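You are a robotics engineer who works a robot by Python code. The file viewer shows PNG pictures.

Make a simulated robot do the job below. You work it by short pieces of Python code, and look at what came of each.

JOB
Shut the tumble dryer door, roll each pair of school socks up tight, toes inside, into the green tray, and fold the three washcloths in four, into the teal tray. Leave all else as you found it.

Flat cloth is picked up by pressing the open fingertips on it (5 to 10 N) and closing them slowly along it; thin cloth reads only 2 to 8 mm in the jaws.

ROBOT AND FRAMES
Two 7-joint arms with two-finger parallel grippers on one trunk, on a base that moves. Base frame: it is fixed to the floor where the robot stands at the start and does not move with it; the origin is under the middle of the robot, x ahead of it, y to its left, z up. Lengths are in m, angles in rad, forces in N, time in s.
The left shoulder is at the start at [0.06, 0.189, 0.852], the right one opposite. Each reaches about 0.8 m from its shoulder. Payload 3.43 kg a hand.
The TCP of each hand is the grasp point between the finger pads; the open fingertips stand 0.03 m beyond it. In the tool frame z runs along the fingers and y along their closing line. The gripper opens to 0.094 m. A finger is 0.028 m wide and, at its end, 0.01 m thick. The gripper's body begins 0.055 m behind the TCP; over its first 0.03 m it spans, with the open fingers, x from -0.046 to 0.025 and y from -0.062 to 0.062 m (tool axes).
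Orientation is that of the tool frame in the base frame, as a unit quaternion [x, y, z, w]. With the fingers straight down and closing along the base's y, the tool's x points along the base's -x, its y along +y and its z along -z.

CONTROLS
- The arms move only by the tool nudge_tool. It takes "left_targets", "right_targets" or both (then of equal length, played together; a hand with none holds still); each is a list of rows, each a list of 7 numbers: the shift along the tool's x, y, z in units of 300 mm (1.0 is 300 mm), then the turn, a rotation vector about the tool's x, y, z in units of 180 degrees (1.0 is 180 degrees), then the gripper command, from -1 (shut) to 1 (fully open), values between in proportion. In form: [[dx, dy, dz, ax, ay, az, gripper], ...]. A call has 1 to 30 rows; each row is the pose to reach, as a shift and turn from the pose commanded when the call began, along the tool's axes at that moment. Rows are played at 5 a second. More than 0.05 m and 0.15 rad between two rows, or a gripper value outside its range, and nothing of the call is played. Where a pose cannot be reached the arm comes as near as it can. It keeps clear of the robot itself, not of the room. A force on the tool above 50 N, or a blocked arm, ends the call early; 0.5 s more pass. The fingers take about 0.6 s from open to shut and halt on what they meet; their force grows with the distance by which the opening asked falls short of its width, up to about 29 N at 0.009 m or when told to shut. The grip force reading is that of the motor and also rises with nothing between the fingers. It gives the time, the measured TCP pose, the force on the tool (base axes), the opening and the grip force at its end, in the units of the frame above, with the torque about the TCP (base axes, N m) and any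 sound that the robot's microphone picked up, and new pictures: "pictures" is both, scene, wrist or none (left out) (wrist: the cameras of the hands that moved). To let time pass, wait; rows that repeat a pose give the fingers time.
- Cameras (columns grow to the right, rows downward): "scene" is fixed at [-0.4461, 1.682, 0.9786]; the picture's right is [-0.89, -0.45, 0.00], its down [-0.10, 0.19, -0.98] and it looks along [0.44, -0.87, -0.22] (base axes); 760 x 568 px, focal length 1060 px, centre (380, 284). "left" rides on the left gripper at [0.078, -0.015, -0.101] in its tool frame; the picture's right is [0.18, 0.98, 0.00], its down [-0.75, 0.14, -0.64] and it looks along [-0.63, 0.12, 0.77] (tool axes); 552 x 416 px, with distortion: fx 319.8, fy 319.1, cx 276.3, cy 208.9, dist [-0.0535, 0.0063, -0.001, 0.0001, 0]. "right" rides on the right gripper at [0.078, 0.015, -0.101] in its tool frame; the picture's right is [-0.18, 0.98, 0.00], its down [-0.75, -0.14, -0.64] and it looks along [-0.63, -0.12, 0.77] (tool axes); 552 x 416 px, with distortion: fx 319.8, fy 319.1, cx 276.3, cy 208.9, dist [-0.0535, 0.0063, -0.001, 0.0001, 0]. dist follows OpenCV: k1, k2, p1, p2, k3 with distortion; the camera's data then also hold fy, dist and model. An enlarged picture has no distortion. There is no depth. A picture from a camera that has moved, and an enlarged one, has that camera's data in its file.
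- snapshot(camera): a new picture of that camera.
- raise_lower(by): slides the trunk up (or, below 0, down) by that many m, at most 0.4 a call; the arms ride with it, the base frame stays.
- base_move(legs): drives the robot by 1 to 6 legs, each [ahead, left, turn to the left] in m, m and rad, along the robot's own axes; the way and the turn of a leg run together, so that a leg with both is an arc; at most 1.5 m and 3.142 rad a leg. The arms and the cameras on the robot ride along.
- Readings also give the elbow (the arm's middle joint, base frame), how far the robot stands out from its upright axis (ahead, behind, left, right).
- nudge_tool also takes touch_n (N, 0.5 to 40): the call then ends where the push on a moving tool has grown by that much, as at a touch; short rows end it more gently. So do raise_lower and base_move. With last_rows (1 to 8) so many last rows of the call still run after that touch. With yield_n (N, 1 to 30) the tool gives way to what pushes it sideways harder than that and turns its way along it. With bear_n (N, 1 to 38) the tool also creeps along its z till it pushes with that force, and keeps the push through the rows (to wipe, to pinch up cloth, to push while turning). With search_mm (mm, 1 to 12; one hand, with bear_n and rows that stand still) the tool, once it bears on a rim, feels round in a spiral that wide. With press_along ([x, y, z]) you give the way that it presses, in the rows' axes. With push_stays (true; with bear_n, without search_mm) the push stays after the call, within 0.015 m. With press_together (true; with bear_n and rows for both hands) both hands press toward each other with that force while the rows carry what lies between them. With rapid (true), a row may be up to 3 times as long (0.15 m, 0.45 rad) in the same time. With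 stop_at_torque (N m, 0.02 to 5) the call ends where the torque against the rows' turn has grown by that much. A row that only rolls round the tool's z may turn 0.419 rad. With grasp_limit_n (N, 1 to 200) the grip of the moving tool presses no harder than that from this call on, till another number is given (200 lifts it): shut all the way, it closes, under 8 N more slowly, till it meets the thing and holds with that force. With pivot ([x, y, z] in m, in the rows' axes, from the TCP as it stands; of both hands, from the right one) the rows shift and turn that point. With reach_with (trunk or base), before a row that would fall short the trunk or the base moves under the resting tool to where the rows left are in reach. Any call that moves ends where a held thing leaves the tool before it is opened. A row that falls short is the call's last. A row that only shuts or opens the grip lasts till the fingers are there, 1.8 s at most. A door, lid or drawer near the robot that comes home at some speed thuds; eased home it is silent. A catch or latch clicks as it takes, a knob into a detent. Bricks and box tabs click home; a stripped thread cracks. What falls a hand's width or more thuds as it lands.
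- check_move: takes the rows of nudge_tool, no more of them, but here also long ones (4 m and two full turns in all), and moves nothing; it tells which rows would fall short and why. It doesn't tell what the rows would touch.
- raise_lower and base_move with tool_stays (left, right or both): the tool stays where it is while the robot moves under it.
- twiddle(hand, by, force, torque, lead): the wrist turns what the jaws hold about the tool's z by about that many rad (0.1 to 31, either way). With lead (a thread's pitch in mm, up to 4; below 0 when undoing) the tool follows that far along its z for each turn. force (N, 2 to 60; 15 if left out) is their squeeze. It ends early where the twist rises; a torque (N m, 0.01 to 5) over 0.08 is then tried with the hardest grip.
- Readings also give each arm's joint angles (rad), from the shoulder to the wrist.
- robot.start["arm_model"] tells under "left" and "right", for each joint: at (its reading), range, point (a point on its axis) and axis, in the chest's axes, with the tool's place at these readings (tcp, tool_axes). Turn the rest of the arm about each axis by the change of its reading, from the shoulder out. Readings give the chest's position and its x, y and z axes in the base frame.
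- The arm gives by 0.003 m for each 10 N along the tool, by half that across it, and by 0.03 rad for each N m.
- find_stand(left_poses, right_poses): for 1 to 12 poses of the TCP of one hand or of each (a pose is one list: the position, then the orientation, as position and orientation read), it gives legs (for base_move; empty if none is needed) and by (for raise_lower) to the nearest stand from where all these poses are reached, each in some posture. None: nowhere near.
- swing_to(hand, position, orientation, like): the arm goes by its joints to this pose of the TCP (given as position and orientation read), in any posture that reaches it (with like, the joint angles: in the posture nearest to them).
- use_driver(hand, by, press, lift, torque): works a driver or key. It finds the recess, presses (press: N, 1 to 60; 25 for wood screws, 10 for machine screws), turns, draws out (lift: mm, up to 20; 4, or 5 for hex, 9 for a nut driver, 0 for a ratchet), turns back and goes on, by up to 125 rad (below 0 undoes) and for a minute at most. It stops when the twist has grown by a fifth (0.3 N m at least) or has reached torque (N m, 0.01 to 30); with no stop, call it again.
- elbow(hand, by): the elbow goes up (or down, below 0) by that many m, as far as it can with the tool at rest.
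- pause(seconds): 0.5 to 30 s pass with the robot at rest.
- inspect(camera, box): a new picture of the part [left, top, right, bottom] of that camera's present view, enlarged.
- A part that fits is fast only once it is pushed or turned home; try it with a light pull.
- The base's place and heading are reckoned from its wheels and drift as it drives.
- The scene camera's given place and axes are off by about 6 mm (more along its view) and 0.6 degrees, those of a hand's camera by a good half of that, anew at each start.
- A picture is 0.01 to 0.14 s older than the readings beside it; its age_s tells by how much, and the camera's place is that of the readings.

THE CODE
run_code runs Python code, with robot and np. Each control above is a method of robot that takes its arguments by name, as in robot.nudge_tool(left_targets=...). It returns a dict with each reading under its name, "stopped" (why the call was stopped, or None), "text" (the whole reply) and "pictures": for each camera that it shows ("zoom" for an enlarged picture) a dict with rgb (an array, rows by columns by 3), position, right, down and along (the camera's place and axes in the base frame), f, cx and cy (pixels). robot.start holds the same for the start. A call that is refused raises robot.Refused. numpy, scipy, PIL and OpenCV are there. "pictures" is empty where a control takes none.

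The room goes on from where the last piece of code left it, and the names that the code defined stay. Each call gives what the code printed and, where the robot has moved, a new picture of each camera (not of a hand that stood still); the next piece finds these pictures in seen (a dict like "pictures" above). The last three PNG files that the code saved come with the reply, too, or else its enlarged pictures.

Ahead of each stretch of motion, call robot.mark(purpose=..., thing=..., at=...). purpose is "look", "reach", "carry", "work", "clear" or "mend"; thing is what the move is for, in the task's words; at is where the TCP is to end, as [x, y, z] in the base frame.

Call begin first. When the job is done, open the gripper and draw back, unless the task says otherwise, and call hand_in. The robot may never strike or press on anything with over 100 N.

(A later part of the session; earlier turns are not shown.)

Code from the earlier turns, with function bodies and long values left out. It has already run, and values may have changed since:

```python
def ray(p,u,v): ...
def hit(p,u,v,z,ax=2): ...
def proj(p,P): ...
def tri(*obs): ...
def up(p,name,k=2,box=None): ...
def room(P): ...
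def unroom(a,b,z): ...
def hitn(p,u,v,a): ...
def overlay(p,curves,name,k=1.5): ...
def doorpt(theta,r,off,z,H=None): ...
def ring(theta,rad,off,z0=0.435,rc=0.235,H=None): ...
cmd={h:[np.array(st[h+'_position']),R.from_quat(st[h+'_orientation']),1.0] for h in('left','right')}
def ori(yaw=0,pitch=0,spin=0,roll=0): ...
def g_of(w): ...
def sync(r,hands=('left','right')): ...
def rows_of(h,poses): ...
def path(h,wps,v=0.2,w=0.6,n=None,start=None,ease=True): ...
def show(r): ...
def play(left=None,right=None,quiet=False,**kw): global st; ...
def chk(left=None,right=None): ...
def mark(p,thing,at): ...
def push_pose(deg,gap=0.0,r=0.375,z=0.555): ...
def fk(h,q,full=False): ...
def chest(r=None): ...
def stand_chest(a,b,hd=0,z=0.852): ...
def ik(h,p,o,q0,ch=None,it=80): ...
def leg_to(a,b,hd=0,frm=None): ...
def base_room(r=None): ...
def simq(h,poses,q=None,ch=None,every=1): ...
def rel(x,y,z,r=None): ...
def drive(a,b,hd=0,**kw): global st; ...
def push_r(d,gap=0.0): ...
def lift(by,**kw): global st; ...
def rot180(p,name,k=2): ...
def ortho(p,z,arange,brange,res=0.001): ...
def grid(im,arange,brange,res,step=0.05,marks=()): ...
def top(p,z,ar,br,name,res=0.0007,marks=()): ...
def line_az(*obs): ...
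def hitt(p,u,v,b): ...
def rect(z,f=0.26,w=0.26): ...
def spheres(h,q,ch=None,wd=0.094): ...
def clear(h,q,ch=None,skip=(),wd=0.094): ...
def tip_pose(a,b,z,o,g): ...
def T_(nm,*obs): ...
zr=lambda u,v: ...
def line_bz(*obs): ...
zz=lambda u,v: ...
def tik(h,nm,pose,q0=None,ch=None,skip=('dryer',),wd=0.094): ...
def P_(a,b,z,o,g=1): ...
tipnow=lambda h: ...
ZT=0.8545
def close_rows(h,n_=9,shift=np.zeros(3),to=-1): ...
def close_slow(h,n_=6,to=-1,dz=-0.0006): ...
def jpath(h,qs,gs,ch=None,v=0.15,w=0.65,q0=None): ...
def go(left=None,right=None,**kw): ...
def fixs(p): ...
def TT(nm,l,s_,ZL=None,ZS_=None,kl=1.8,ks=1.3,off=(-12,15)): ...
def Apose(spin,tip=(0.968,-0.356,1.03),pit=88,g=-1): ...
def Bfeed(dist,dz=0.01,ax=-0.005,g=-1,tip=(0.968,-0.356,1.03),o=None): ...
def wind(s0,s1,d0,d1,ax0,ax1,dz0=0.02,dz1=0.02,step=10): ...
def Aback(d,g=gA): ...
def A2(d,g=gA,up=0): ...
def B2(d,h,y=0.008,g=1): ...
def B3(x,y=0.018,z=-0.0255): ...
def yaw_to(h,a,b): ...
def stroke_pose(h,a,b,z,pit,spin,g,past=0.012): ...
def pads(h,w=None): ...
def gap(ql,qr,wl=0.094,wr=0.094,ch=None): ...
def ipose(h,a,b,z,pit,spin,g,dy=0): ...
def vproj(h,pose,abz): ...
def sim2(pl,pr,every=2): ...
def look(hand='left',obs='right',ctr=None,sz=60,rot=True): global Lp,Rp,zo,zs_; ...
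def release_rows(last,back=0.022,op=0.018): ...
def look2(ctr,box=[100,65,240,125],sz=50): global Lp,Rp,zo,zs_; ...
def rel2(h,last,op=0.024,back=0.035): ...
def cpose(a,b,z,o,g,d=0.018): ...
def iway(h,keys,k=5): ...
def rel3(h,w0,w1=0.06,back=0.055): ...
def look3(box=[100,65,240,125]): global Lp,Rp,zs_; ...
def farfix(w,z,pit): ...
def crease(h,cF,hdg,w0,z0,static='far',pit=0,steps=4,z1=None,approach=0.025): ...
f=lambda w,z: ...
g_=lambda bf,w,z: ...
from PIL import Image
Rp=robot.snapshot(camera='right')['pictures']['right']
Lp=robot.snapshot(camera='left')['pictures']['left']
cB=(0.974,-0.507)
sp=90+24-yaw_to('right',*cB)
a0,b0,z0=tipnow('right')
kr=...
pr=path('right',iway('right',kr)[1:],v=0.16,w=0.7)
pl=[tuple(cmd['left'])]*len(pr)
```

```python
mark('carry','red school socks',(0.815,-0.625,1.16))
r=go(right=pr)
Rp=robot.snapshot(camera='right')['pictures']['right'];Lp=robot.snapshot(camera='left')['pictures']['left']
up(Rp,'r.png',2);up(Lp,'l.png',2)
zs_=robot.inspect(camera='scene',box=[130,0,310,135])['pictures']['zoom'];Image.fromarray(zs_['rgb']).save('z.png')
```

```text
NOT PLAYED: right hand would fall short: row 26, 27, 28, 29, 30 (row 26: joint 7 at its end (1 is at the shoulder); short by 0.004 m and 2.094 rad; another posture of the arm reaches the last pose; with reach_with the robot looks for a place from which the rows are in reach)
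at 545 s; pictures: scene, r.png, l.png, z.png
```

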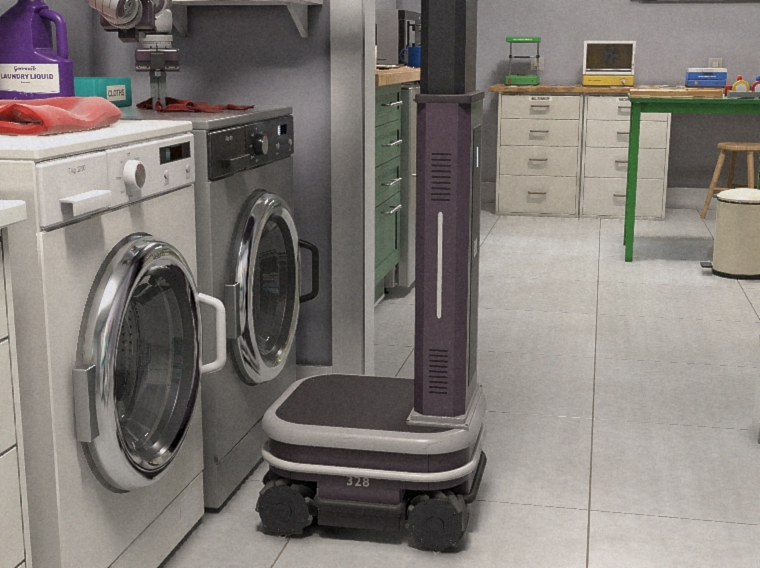

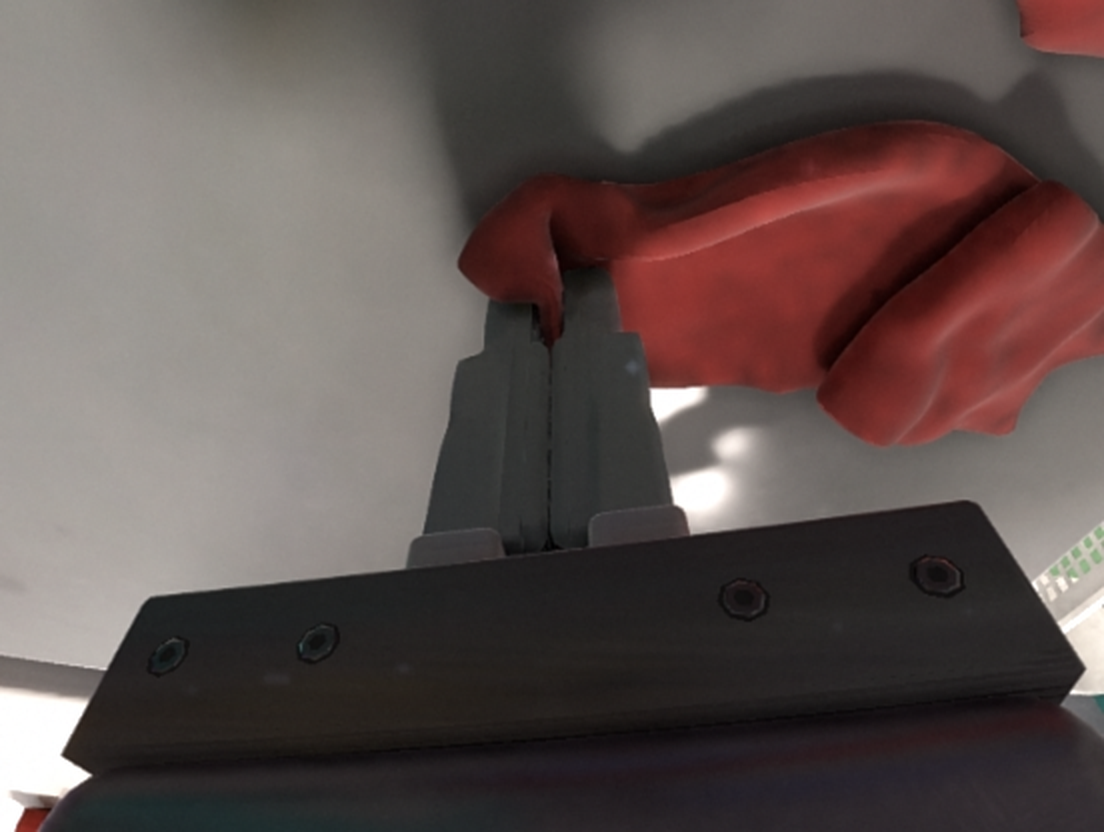

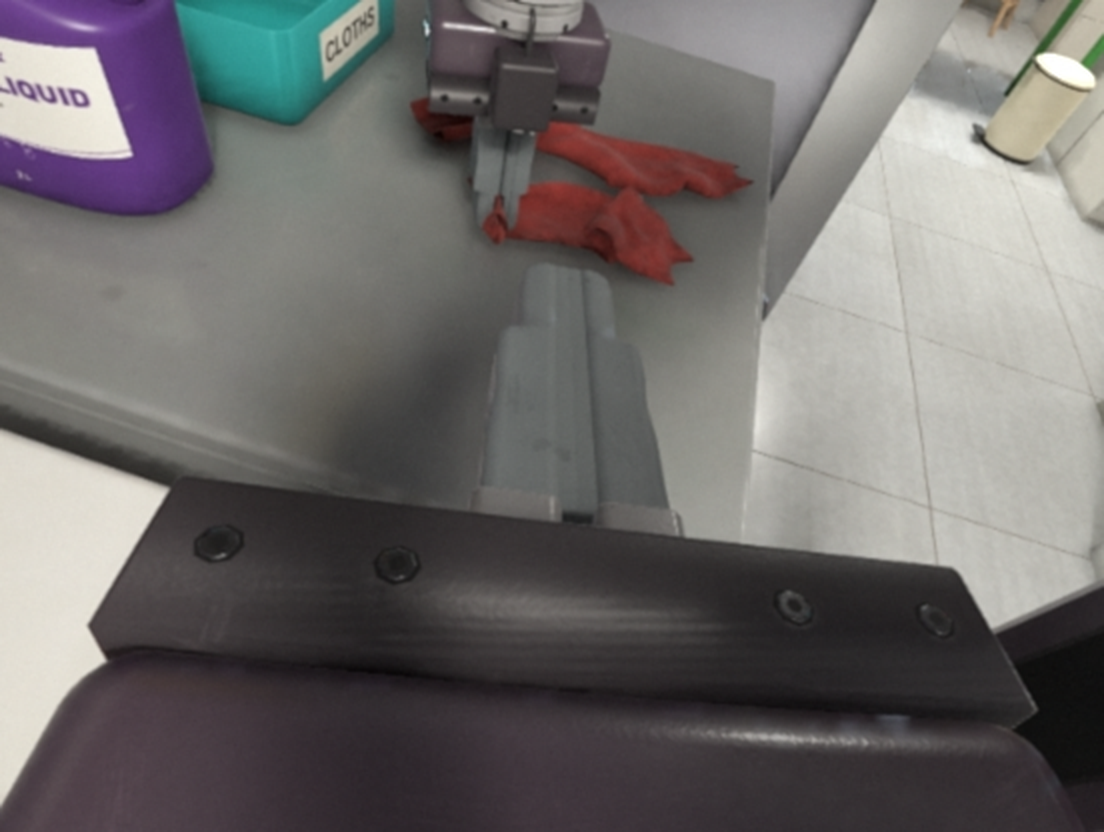

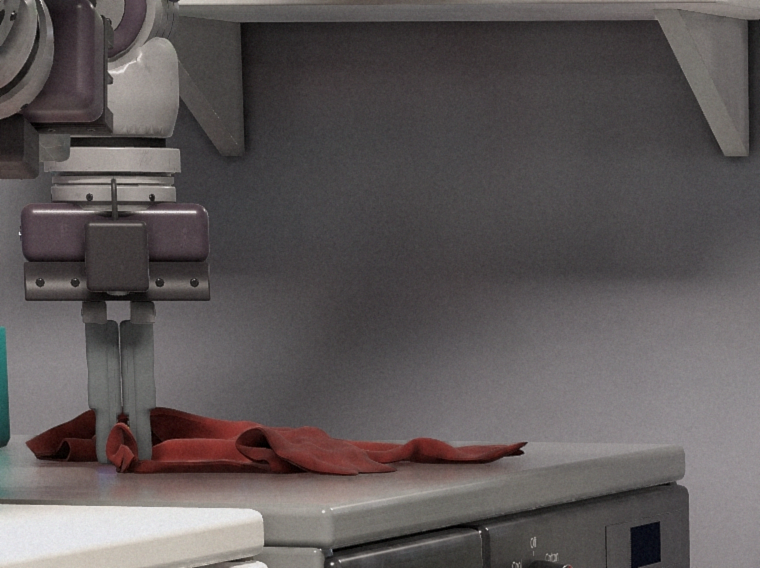

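```python
r=go(right=pr[:18],quiet=True)
if r is not None and not r['stopped']: r=go(right=pr[18:])
Rp=robot.snapshot(camera='right')['pictures']['right'];Lp=robot.snapshot(camera='left')['pictures']['left']
up(Rp,'r.png',2);up(Lp,'l.png',2)
zs_=robot.inspect(camera='scene',box=[130,0,310,135])['pictures']['zoom'];Image.fromarray(zs_['rgb']).save('z.png')
```

```text
t=553.9 stopped=None
 left: room[ 0.8889 -0.2248  1.029 ] F[ 0.4 -0.2  0.6] w=0.0 gf=17.3 q[ 0.48  0.72  1.35  0.61 -1.91 -1.47 -2.69]
 right: room[ 0.8147 -0.6241  1.1598] F[-0.1 -0.4  0.5] w=0.0045 gf=18.7 q[ 0.13  0.1   0.43  2.01 -0.    0.59  1.48]
 | right joints allow a turn about the tool's z of: [1.396, -4.363]
at 556 s; pictures: scene, right, r.png, l.png, z.png
```

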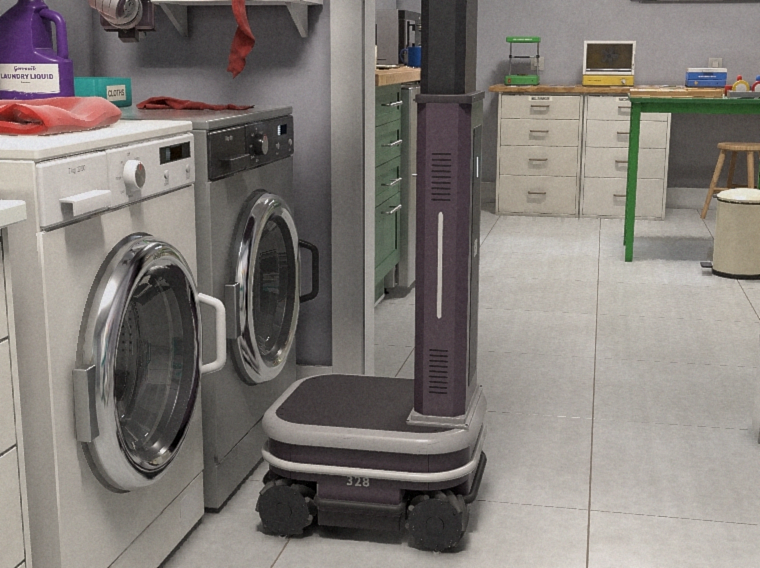

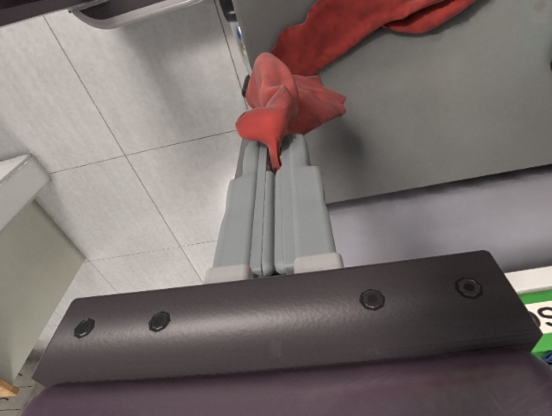

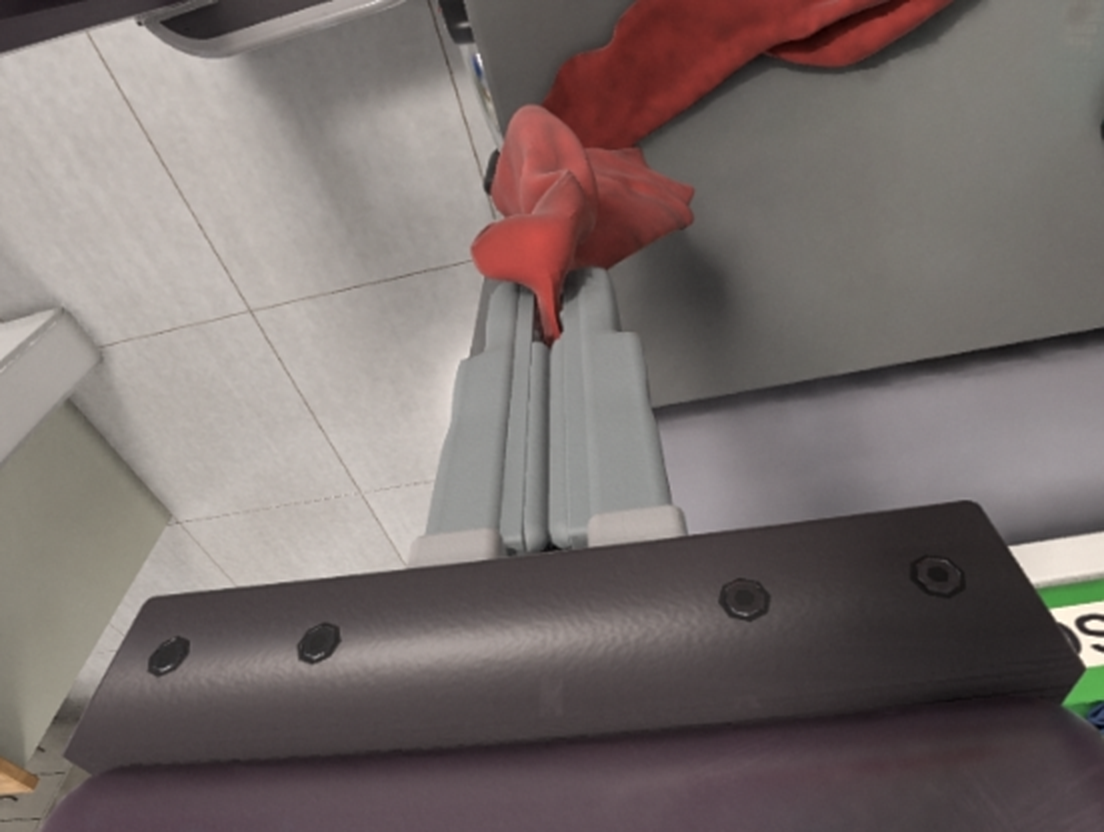

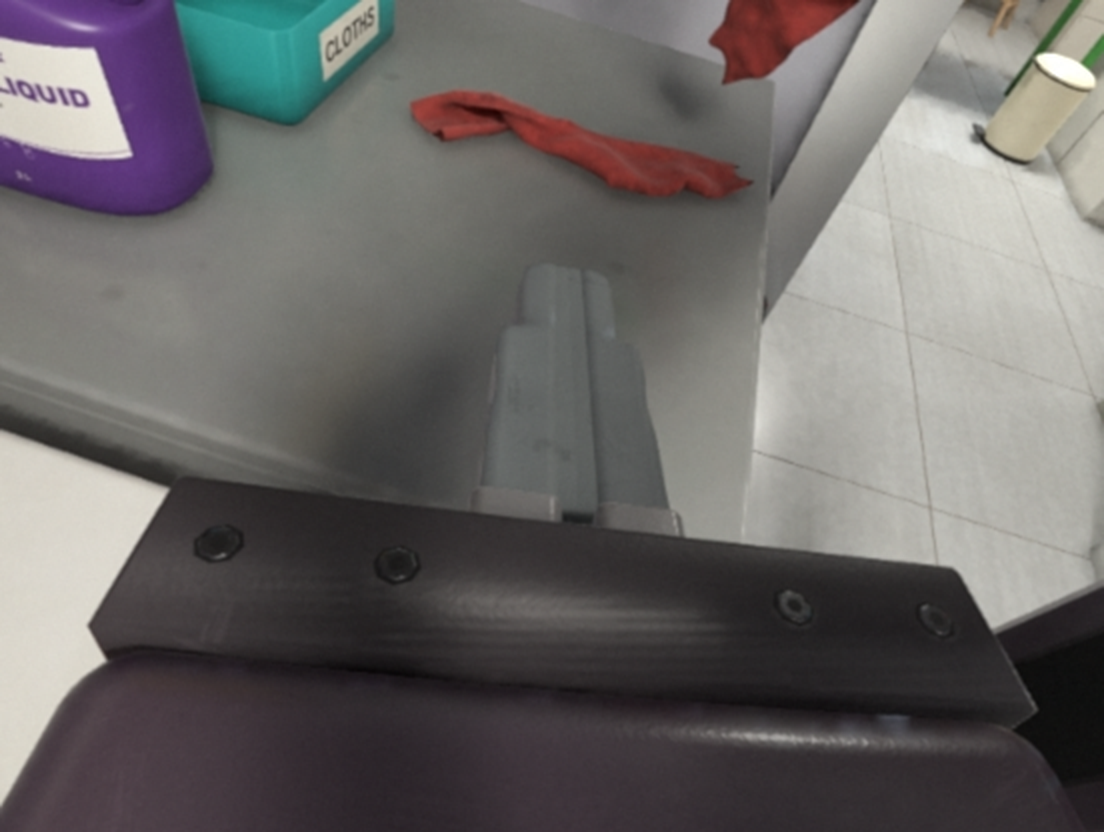

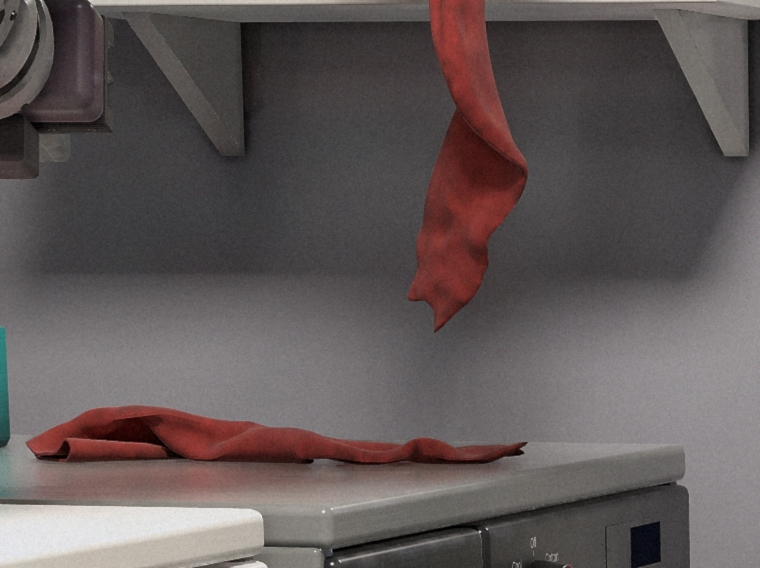

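```python
zr=robot.inspect(camera='right',box=[200,20,380,155])['pictures']['zoom'];Image.fromarray(zr['rgb']).save('zr.png')
Z=fixs(zs_)
T_('prong hi',(Z,409,298),(Lp,355,20.5))
T_('prong lo',(Z,437,332),(Lp,362,41.5))
T_('prong hi',(Z,409,298),(Rp,346.5,94))
T_('prong lo',(Z,437,332),(Rp,346,111))
T_('prong hi',(Z,409,298),(Rp,346,111))
T_('prong lo',(Z,437,332),(Rp,319,74))
T_('heel',(Z,527,172),(Rp,262,54))
```

```text
prong hi [ 0.8659 -0.6615  0.943 ] [0.0013 0.0013]
prong lo [ 0.8455 -0.6469  0.9244] [0.0019 0.0019]
prong hi [ 0.872  -0.6749  0.9437] [0.0022 0.0022]
prong lo [ 0.8693 -0.7027  0.9243] [0.0054 0.0054]
prong hi [ 0.8736 -0.6913  0.9436] [0.0018 0.0018]
prong lo [ 0.8492 -0.6553  0.9255] [0.0021 0.0021]
heel [ 0.7932 -0.6088  1.0087] [0.0151 0.0151]
at 556 s; pictures: zr.png
```

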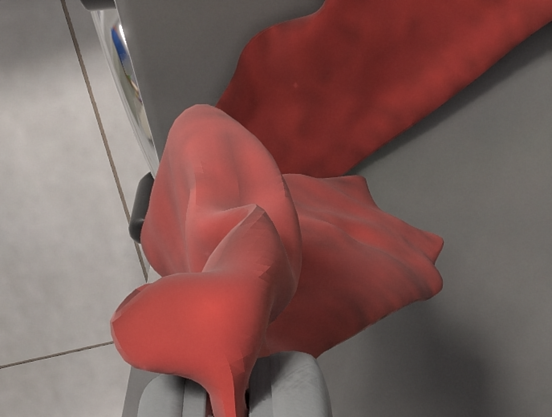

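```python
a0,b0,z0=tipnow('right')
kr=[(a0,b0,z0,0,-85,-1,0),(0.805,-0.608,1.11,0,-115,-1,0),(0.798,-0.596,1.074,0,-140,-1,0)]
pr=path('right',iway('right',kr)[1:],v=0.08,w=0.6)
mark('carry','red school socks',(0.798,-0.596,1.104))
r=go(right=pr)
Rp=robot.snapshot(camera='right')['pictures']['right'];Lp=robot.snapshot(camera='left')['pictures']['left']
zr=robot.inspect(camera='right',box=[170,10,390,175])['pictures']['zoom'];Image.fromarray(zr['rgb']).save('zr.png')
zl=robot.inspect(camera='left',box=[270,0,430,120])['pictures']['zoom'];Image.fromarray(zl['rgb']).save('zl.png')
zs_=robot.inspect(camera='scene',box=[130,0,310,135])['pictures']['zoom'];Image.fromarray(zs_['rgb']).save('z.png')
```

```text
t=557.9 stopped=None
 left: room[ 0.8889 -0.2246  1.0289] F[ 0.5 -0.2  0.6] w=0.0 gf=16.9 q[ 0.48  0.72  1.35  0.61 -1.91 -1.47 -2.69]
 right: room[ 0.7982 -0.5954  1.1038] F[-0.1 -0.5  1.3] w=0.0045 gf=18.7 q[ 0.04  0.16  0.55  2.06 -0.    0.37  2.44]
 | right joints allow a turn about the tool's z of: [0.524, -5.411]
at 559 s; pictures: scene, right, zr.png, zl.png, z.png
```

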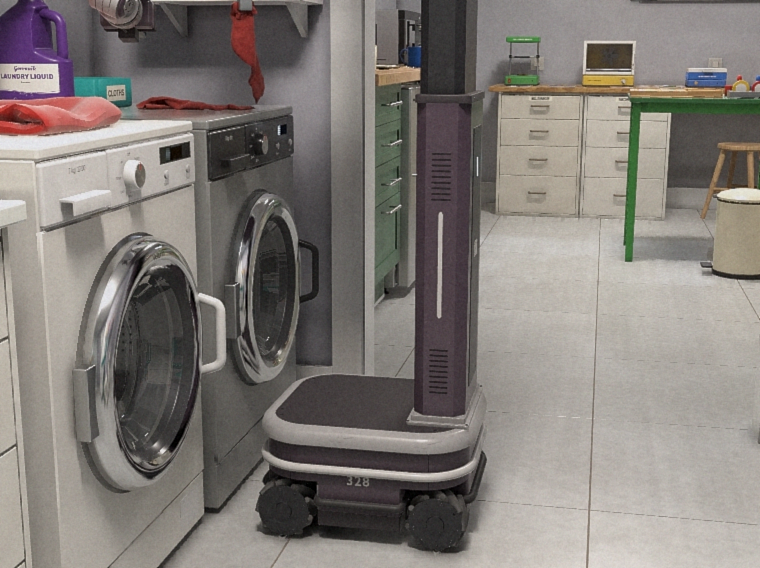

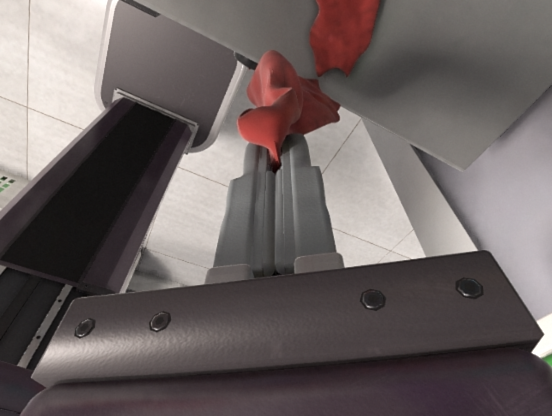

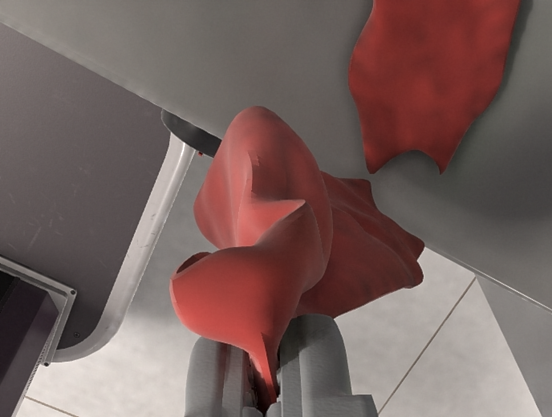

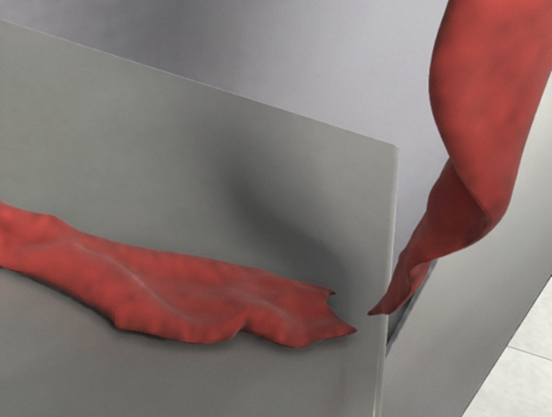

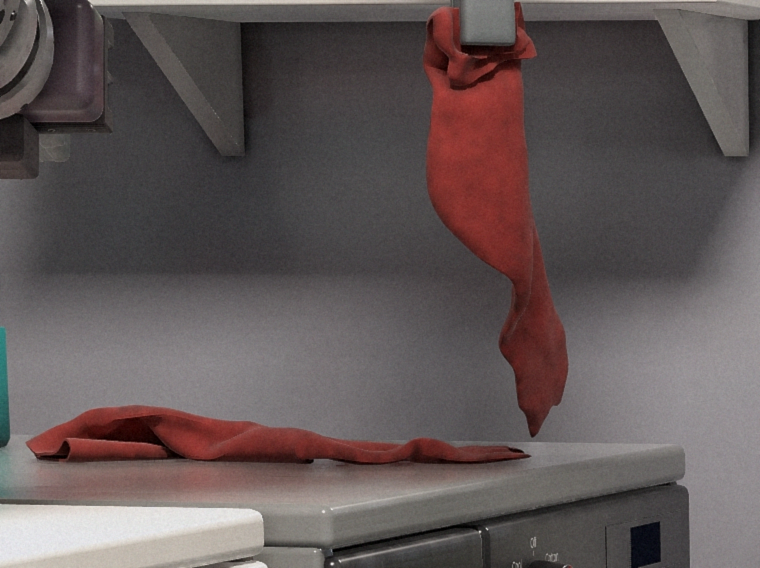

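```python
Z=fixs(zs_)
T_('B lo',(Z,534,437),(zl,369,315),(zr,369,182))
T_('B lo',(zl,369,315),(zr,369,182))
T_('B hi',(Z,556,405),(zr,422,243))
T_('A l',(zl,356,330),(zr,371,173))
T_('A r',(zl,334,292),(zr,442,173))
```

```text
B lo [ 0.7902 -0.6448  0.8655] [0.0038 0.0045 0.0016]
B lo [ 0.7895 -0.6481  0.8587] [0.0005 0.0005]
B hi [ 0.7846 -0.6737  0.8857] [0.0006 0.0006]
A l [ 0.7912 -0.6495  0.8485] [0.0009 0.0009]
A r [ 0.8054 -0.6772  0.8488] [0.0008 0.0008]
at 559 s; pictures: none, as the robot has not moved
```

```python
a0,b0,z0=tipnow('right')
kr=[(a0,b0,z0,0,-140,-1,0),(0.802,-0.597,1.060,0,-136,-1,0),(0.824,-0.597,1.042,0,-132,-1,0),(0.868,-0.597,1.000,0,-127,-1,0)]
pr=path('right',iway('right',kr)[1:],v=0.06,w=0.6)
mark('carry','red school socks',(0.99,-0.60,0.92))
r=go(right=pr)
def lk(boxr=[150,0,420,200],boxl=[230,10,410,145],boxs=[130,20,290,140]):
    global zr,zl,zs_,Z
    zr=robot.inspect(camera='right',box=boxr)['pictures']['zoom'];Image.fromarray(zr['rgb']).save('zr.png')
    zl=robot.inspect(camera='left',box=boxl)['pictures']['zoom'];Image.fromarray(zl['rgb']).save('zl.png')
    zs_=robot.inspect(camera='scene',box=boxs)['pictures']['zoom'];Image.fromarray(zs_['rgb']).save('z.png');Z=fixs(zs_)
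lk()
```

```text
t=561.1 stopped=None
 left: room[ 0.8889 -0.2246  1.0289] F[ 0.5 -0.2  0.7] w=0.0 gf=16.2 q[ 0.48  0.72  1.35  0.61 -1.91 -1.46 -2.69]
 right: room[ 0.8682 -0.5965  1.0297] F[-0.2 -0.2  0.5] w=0.0045 gf=18.4 q[0.04 0.52 0.55 1.73 0.   0.34 2.22]
 | right joints allow a turn about the tool's z of: [0.698, -5.236]
at 561 s; pictures: scene, right, zr.png, zl.png, z.png
```

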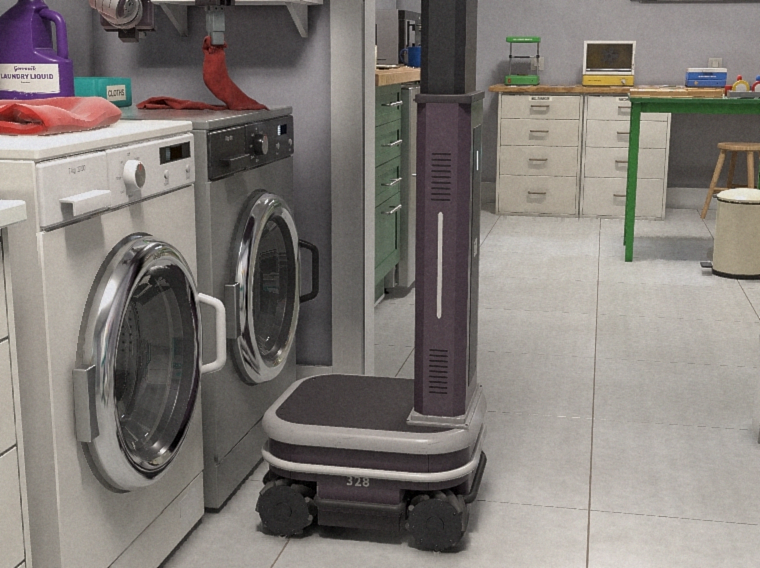

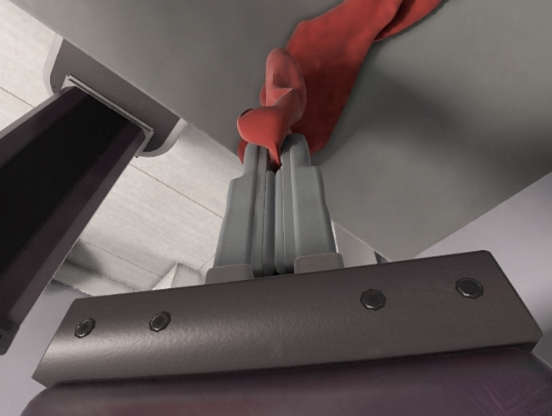

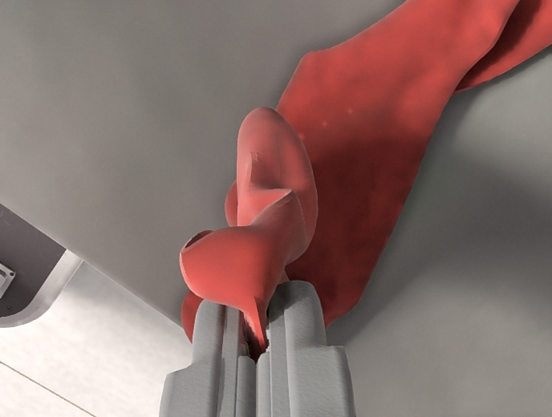

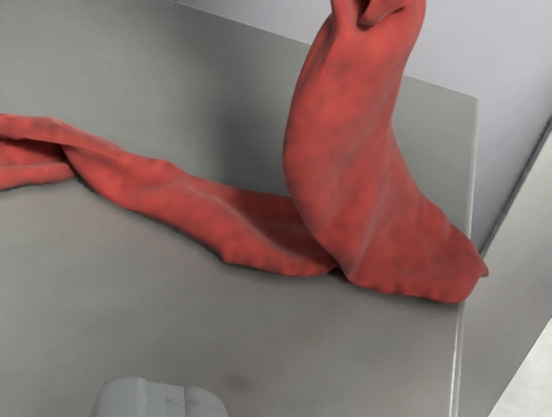

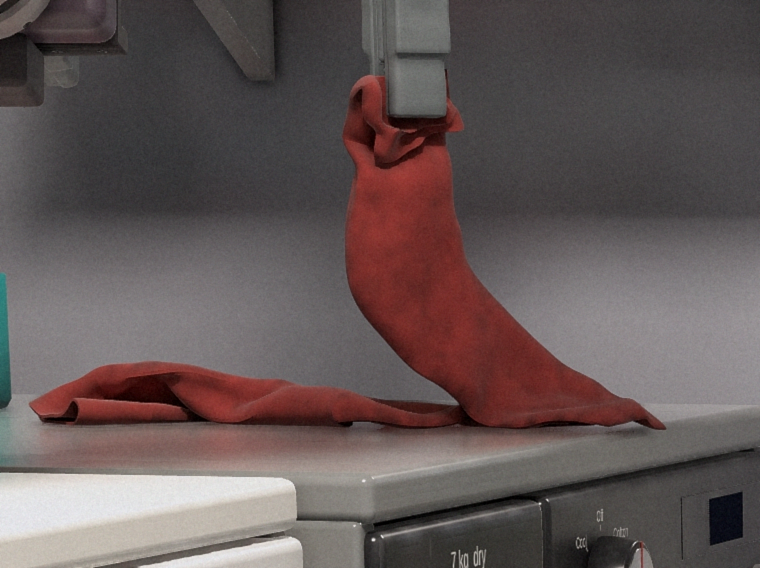

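```python
for nm,uv in dict(l1=(345,275),l2=(460,302),pr=(487,272),r1=(470,240),Aheel=(225,262)).items():
    print(nm,room(hit(zl,*uv,ZT+0.002)))
T_('prong',(zl,487,272),(Z,665,429))
for nm,uv in dict(l=(183,305),l2=(190,340),Aheel=(304,55),Ar=(358,305)).items():
    print(nm,room(hit(zr,*uv,ZT+0.002)))
z2=robot.inspect(camera='scene',box=[210,85,280,125])['pictures']['zoom'];Image.fromarray(z2['rgb']).save('z.png')
z3=robot.inspect(camera='left',box=[330,70,410,130])['pictures']['zoom'];Image.fromarray(z3['rgb']).save('zl.png')
```

```text
l1 [ 0.8437 -0.5958  0.8565]
l2 [ 0.7818 -0.6055  0.8565]
pr [ 0.7684 -0.642   0.8565]
r1 [ 0.7795 -0.6687  0.8565]
Aheel [ 0.9042 -0.5731  0.8565]
prong [ 0.7628 -0.6574  0.8508] [0.0033 0.0033]
l [ 0.7888 -0.6127  0.8565]
l2 [ 0.7751 -0.627   0.8565]
Aheel [ 0.9039 -0.5858  0.8565]
Ar [ 0.8434 -0.6773  0.8565]
at 561 s; pictures: z.png, zl.png
```

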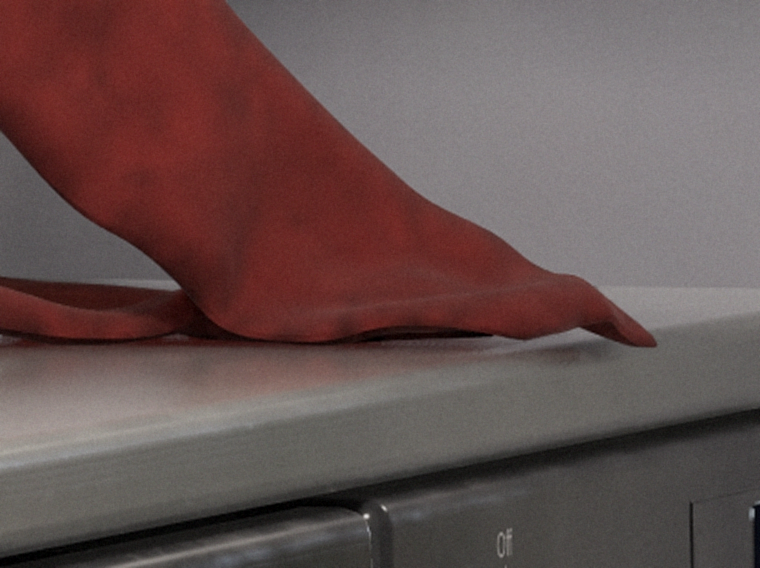

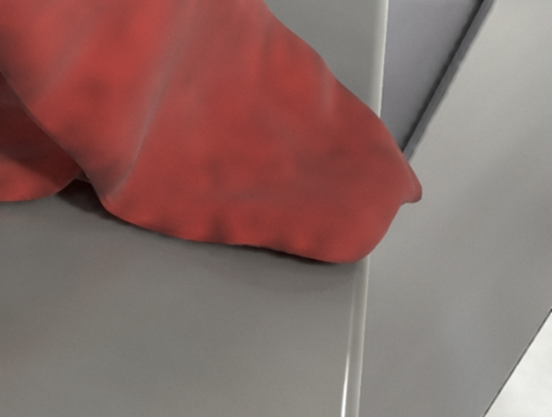

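```python
a0,b0,z0=tipnow('right')
kr=[(a0,b0,z0,0,-127,-1,0),(0.89,-0.592,1.002,0,-122,-1,0),(0.915,-0.587,0.995,0,-117,-1,0)]
pr=path('right',iway('right',kr)[1:],v=0.05,w=0.6)
r=go(right=pr)
lk()
```

```text
t=562.8 stopped=None
 left: room[ 0.8889 -0.2245  1.0289] F[ 0.4 -0.2  0.6] w=0.0 gf=16.4 q[ 0.48  0.72  1.35  0.61 -1.91 -1.46 -2.69]
 right: room[ 0.9146 -0.586   1.0242] F[ 0.1 -0.3  0.4] w=0.0045 gf=18.2 q[ 0.01  0.64  0.48  1.56 -0.    0.45  2.05]
 | right joints allow a turn about the tool's z of: [0.873, -5.061]
at 563 s; pictures: scene, right, zr.png, zl.png, z.png
```

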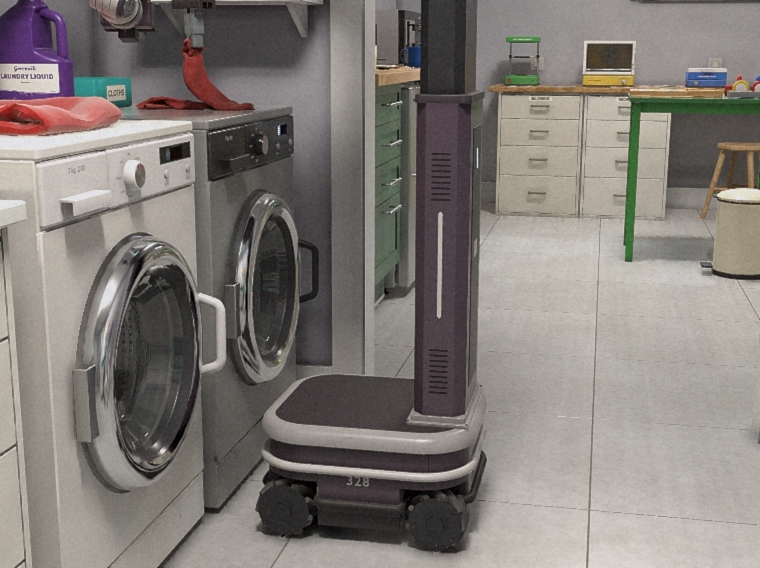

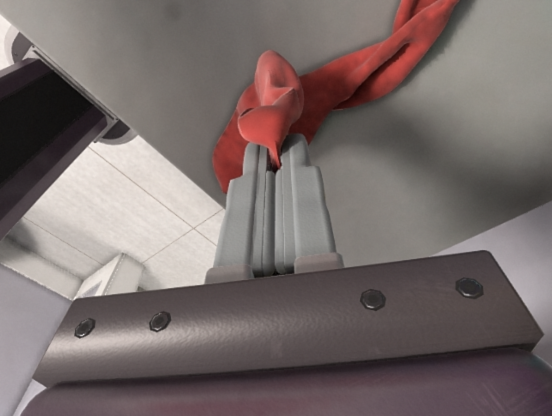

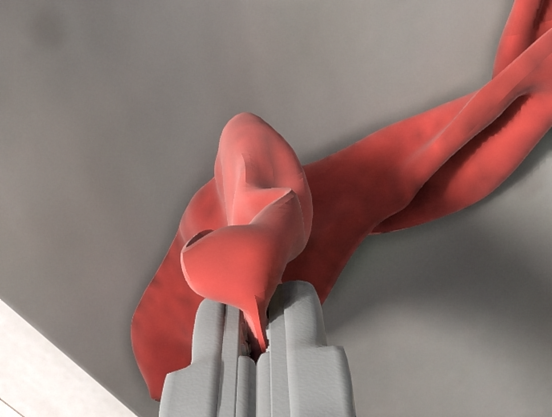

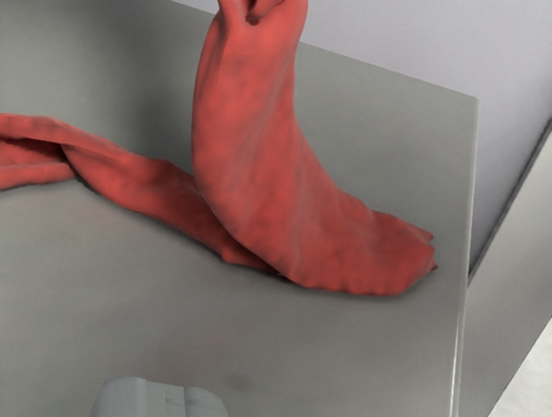

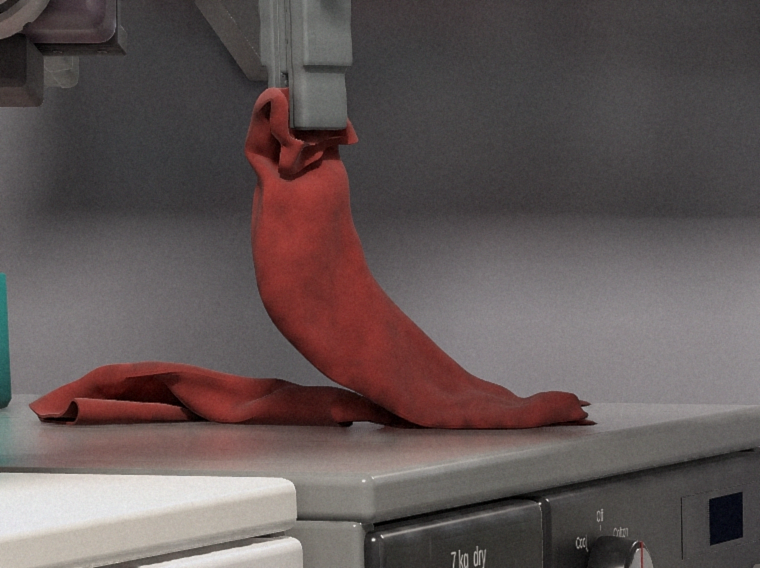

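```python
a0,b0,z0=tipnow('right')
kr=[(a0,b0,z0,0,-117,-1,0),(0.955,-0.586,0.948,5,-115,-1,0),(0.997,-0.588,0.893,15,-112,-1,0)]
pr=path('right',iway('right',kr)[1:],v=0.07,w=0.6)
r=go(right=pr)
lk(boxr=[0,0,552,416])
```

```text
t=566.0 stopped=None
 left: room[ 0.889  -0.2246  1.0289] F[ 0.4 -0.2  0.6] w=0.0 gf=16.2 q[ 0.48  0.72  1.35  0.61 -1.91 -1.46 -2.69]
 right: room[ 0.989  -0.5881  0.9217] F[-0.7  0.   0.2] w=0.0045 gf=18.7 q[ 0.01  0.99  0.51  1.27 -0.02  0.12  1.97]
 | right joints allow a turn about the tool's z of: [1.047, -4.887]
at 566 s; pictures: scene, right, zr.png, zl.png, z.png
```

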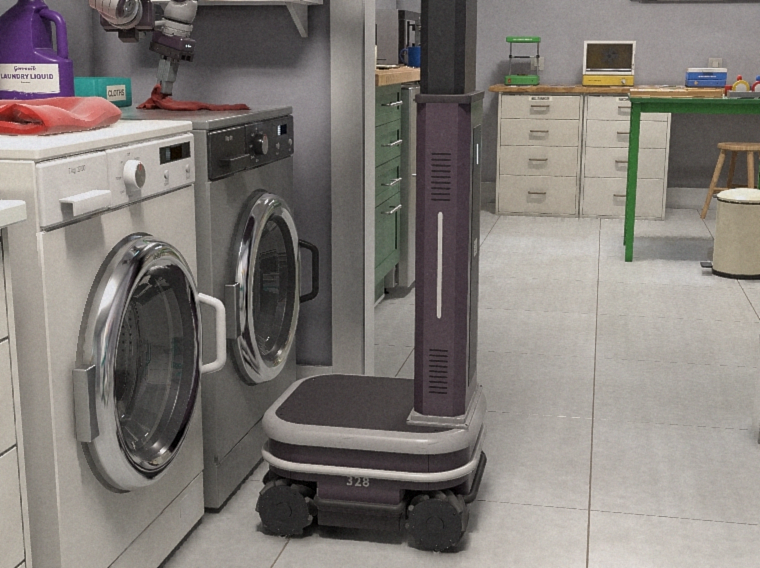

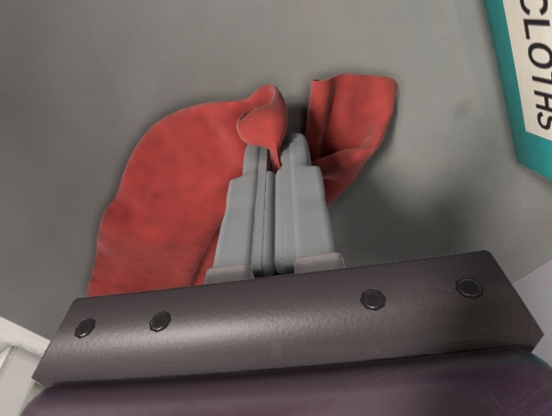

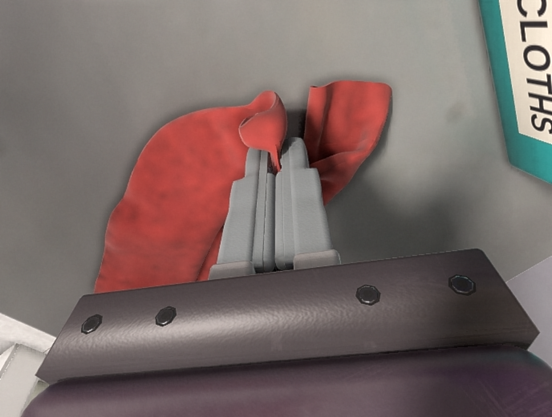

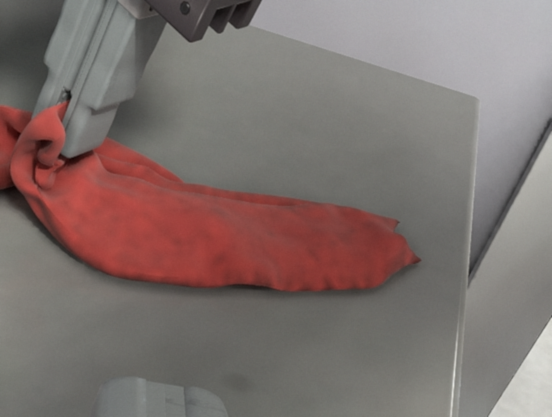

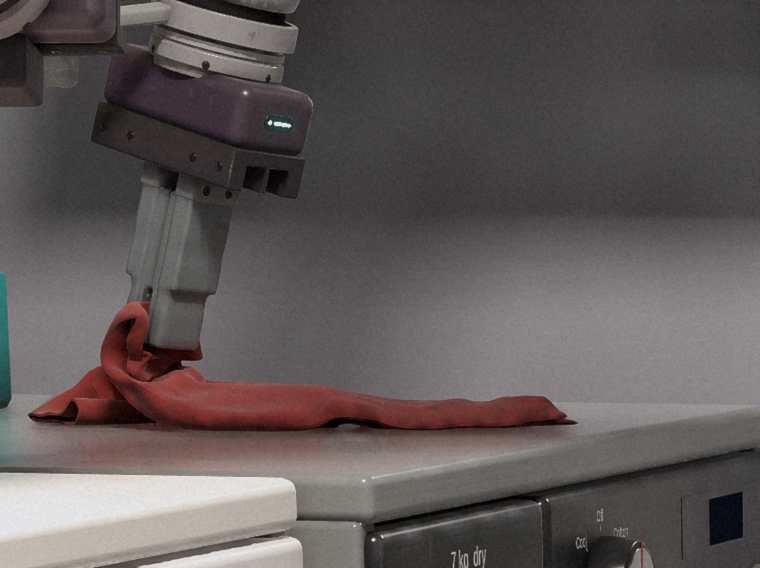

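```python
a0,b0,z0=tipnow('right')
G=g_of(0.044)
pr=[ipose('right',a0+0.002,b0,z0+0.001,15,-112,g_of(0.016)),ipose('right',a0+0.005,b0,z0+0.004,15,-112,g_of(0.03))]
kr=[(a0+0.005,b0,z0+0.004,15,-112,g_of(0.03),0),(a0+0.002,b0,z0+0.045,12,-108,G,0),(0.92,-0.61,0.95,5,-88,G,0),(0.838,-0.632,0.915,0,-63,G,0)]
pr+=path('right',iway('right',kr)[1:],v=0.13,w=0.6,start=pr[-1])
mark('clear','red school socks',(0.838,-0.632,0.945))
r=go(right=pr)
Rp=robot.snapshot(camera='right')['pictures']['right']
top(Rp,ZT+0.004,(0.76,0.98),(-0.72,-0.52),'tr.png',0.0003)
zl=robot.inspect(camera='left',box=[200,20,400,170])['pictures']['zoom'];Image.fromarray(zl['rgb']).save('zl.png')
z2=robot.inspect(camera='scene',box=[190,75,280,125])['pictures']['zoom'];Image.fromarray(z2['rgb']).save('z.png')
```

```text
t=568.9 stopped=None
 left: room[ 0.8888 -0.2247  1.029 ] F[ 0.4 -0.2  0.7] w=0.0 gf=16.4 q[ 0.48  0.72  1.35  0.61 -1.91 -1.47 -2.69]
 right: room[ 0.8373 -0.6313  0.9446] F[-0.3 -0.3  0.5] w=0.0447 gf=0.1 q[0.15 0.69 0.67 1.66 0.01 0.12 1.09]
 | right joints allow a turn about the tool's z of: [1.92, -4.014]
at 569 s; pictures: scene, right, tr.png, zl.png, z.png
```

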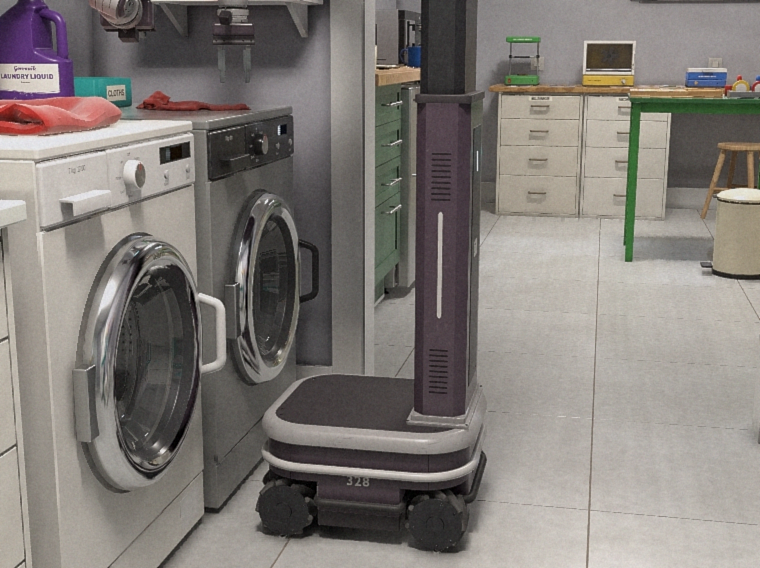

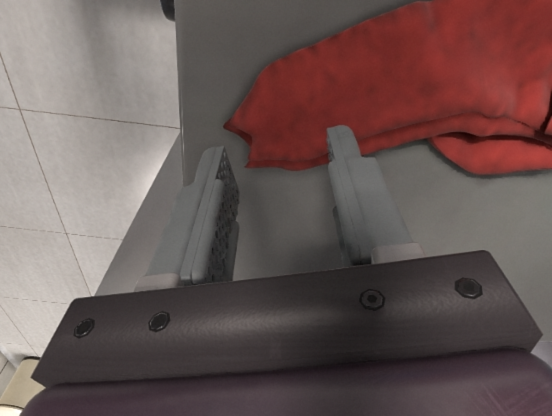

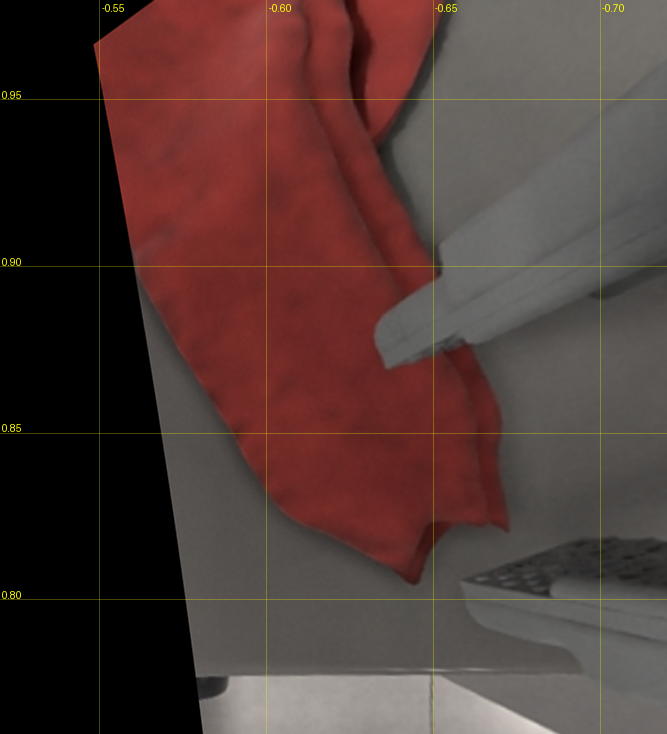

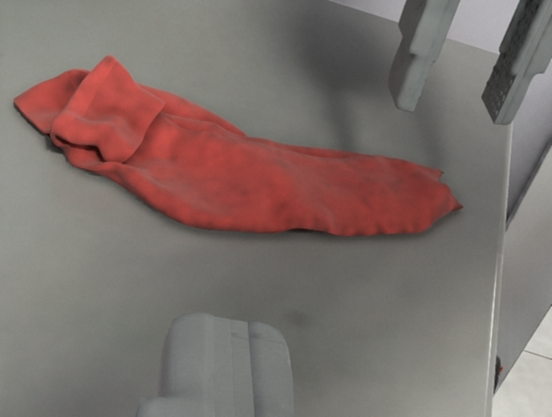

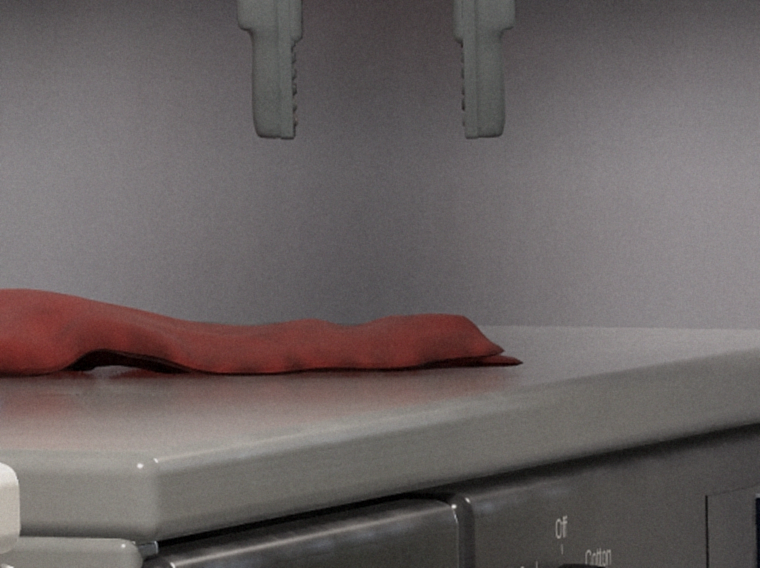

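```python
cT=(0.849,-0.633);sp=90+20-yaw_to('right',*cT)-180;print(sp)
G=g_of(0.047)
mark('reach','red school socks',(cT[0],cT[1],ZT+0.03))
pr=path('right',[ipose('right',*cT,ZT+0.035,0,sp,G),ipose('right',*cT,ZT+0.012,0,sp,G)],v=0.09)
r=go(right=pr,quiet=True)
pr=[ipose('right',*cT,z_,0,sp,G) for z_ in np.arange(ZT+0.010,ZT-0.006,-0.002)]
r=play(right=pr,touch_n=5.5)
print(tipnow('right'))
r=play(right=close_slow('right',8))
print(tipnow('right'))
lk(boxr=[170,40,390,205],boxl=[280,50,400,140],boxs=[200,80,270,125])
```

```text
-61.828036231028406
t=572.2 stopped=stopped in row 8 (right hand): the force on the tool changed by as much as was asked; the commanded pose now lies on the row's line, as far along as the tool got
 left: room[ 0.8887 -0.2248  1.029 ] F[ 0.4 -0.3  0.7] w=0.0 gf=16.1 q[ 0.48  0.72  1.35  0.61 -1.91 -1.47 -2.69]
 right: room[ 0.8491 -0.6326  0.8863] F[ 0.1 -0.5  2.6] w=0.0468 gf=0.0 q[0.15 0.9  0.67 1.48 0.03 0.09 1.05]
 | right joints allow a turn about the tool's z of: [1.92, -6.283] | stopped in row 8 (right hand): the force on the tool changed by as much as was asked; the commanded pose now lies on the row's line, as far along as the tool got
[ 0.8492 -0.6326  0.8563]
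t=579.5 stopped=None
 left: room[ 0.8887 -0.2247  1.029 ] F[ 0.5 -0.2  0.7] w=0.0 gf=16.7 q[ 0.48  0.72  1.35  0.61 -1.91 -1.47 -2.69]
 right: room[ 0.8487 -0.6329  0.8859] F[-0.1 -0.6  5.3] w=0.0078 gf=6.9 q[0.15 0.9  0.66 1.48 0.01 0.08 1.07]
 | right joints allow a turn about the tool's z of: [1.92, -6.283]
[ 0.8488 -0.6329  0.8559]
at 580 s; pictures: scene, right, zr.png, zl.png, z.png
```

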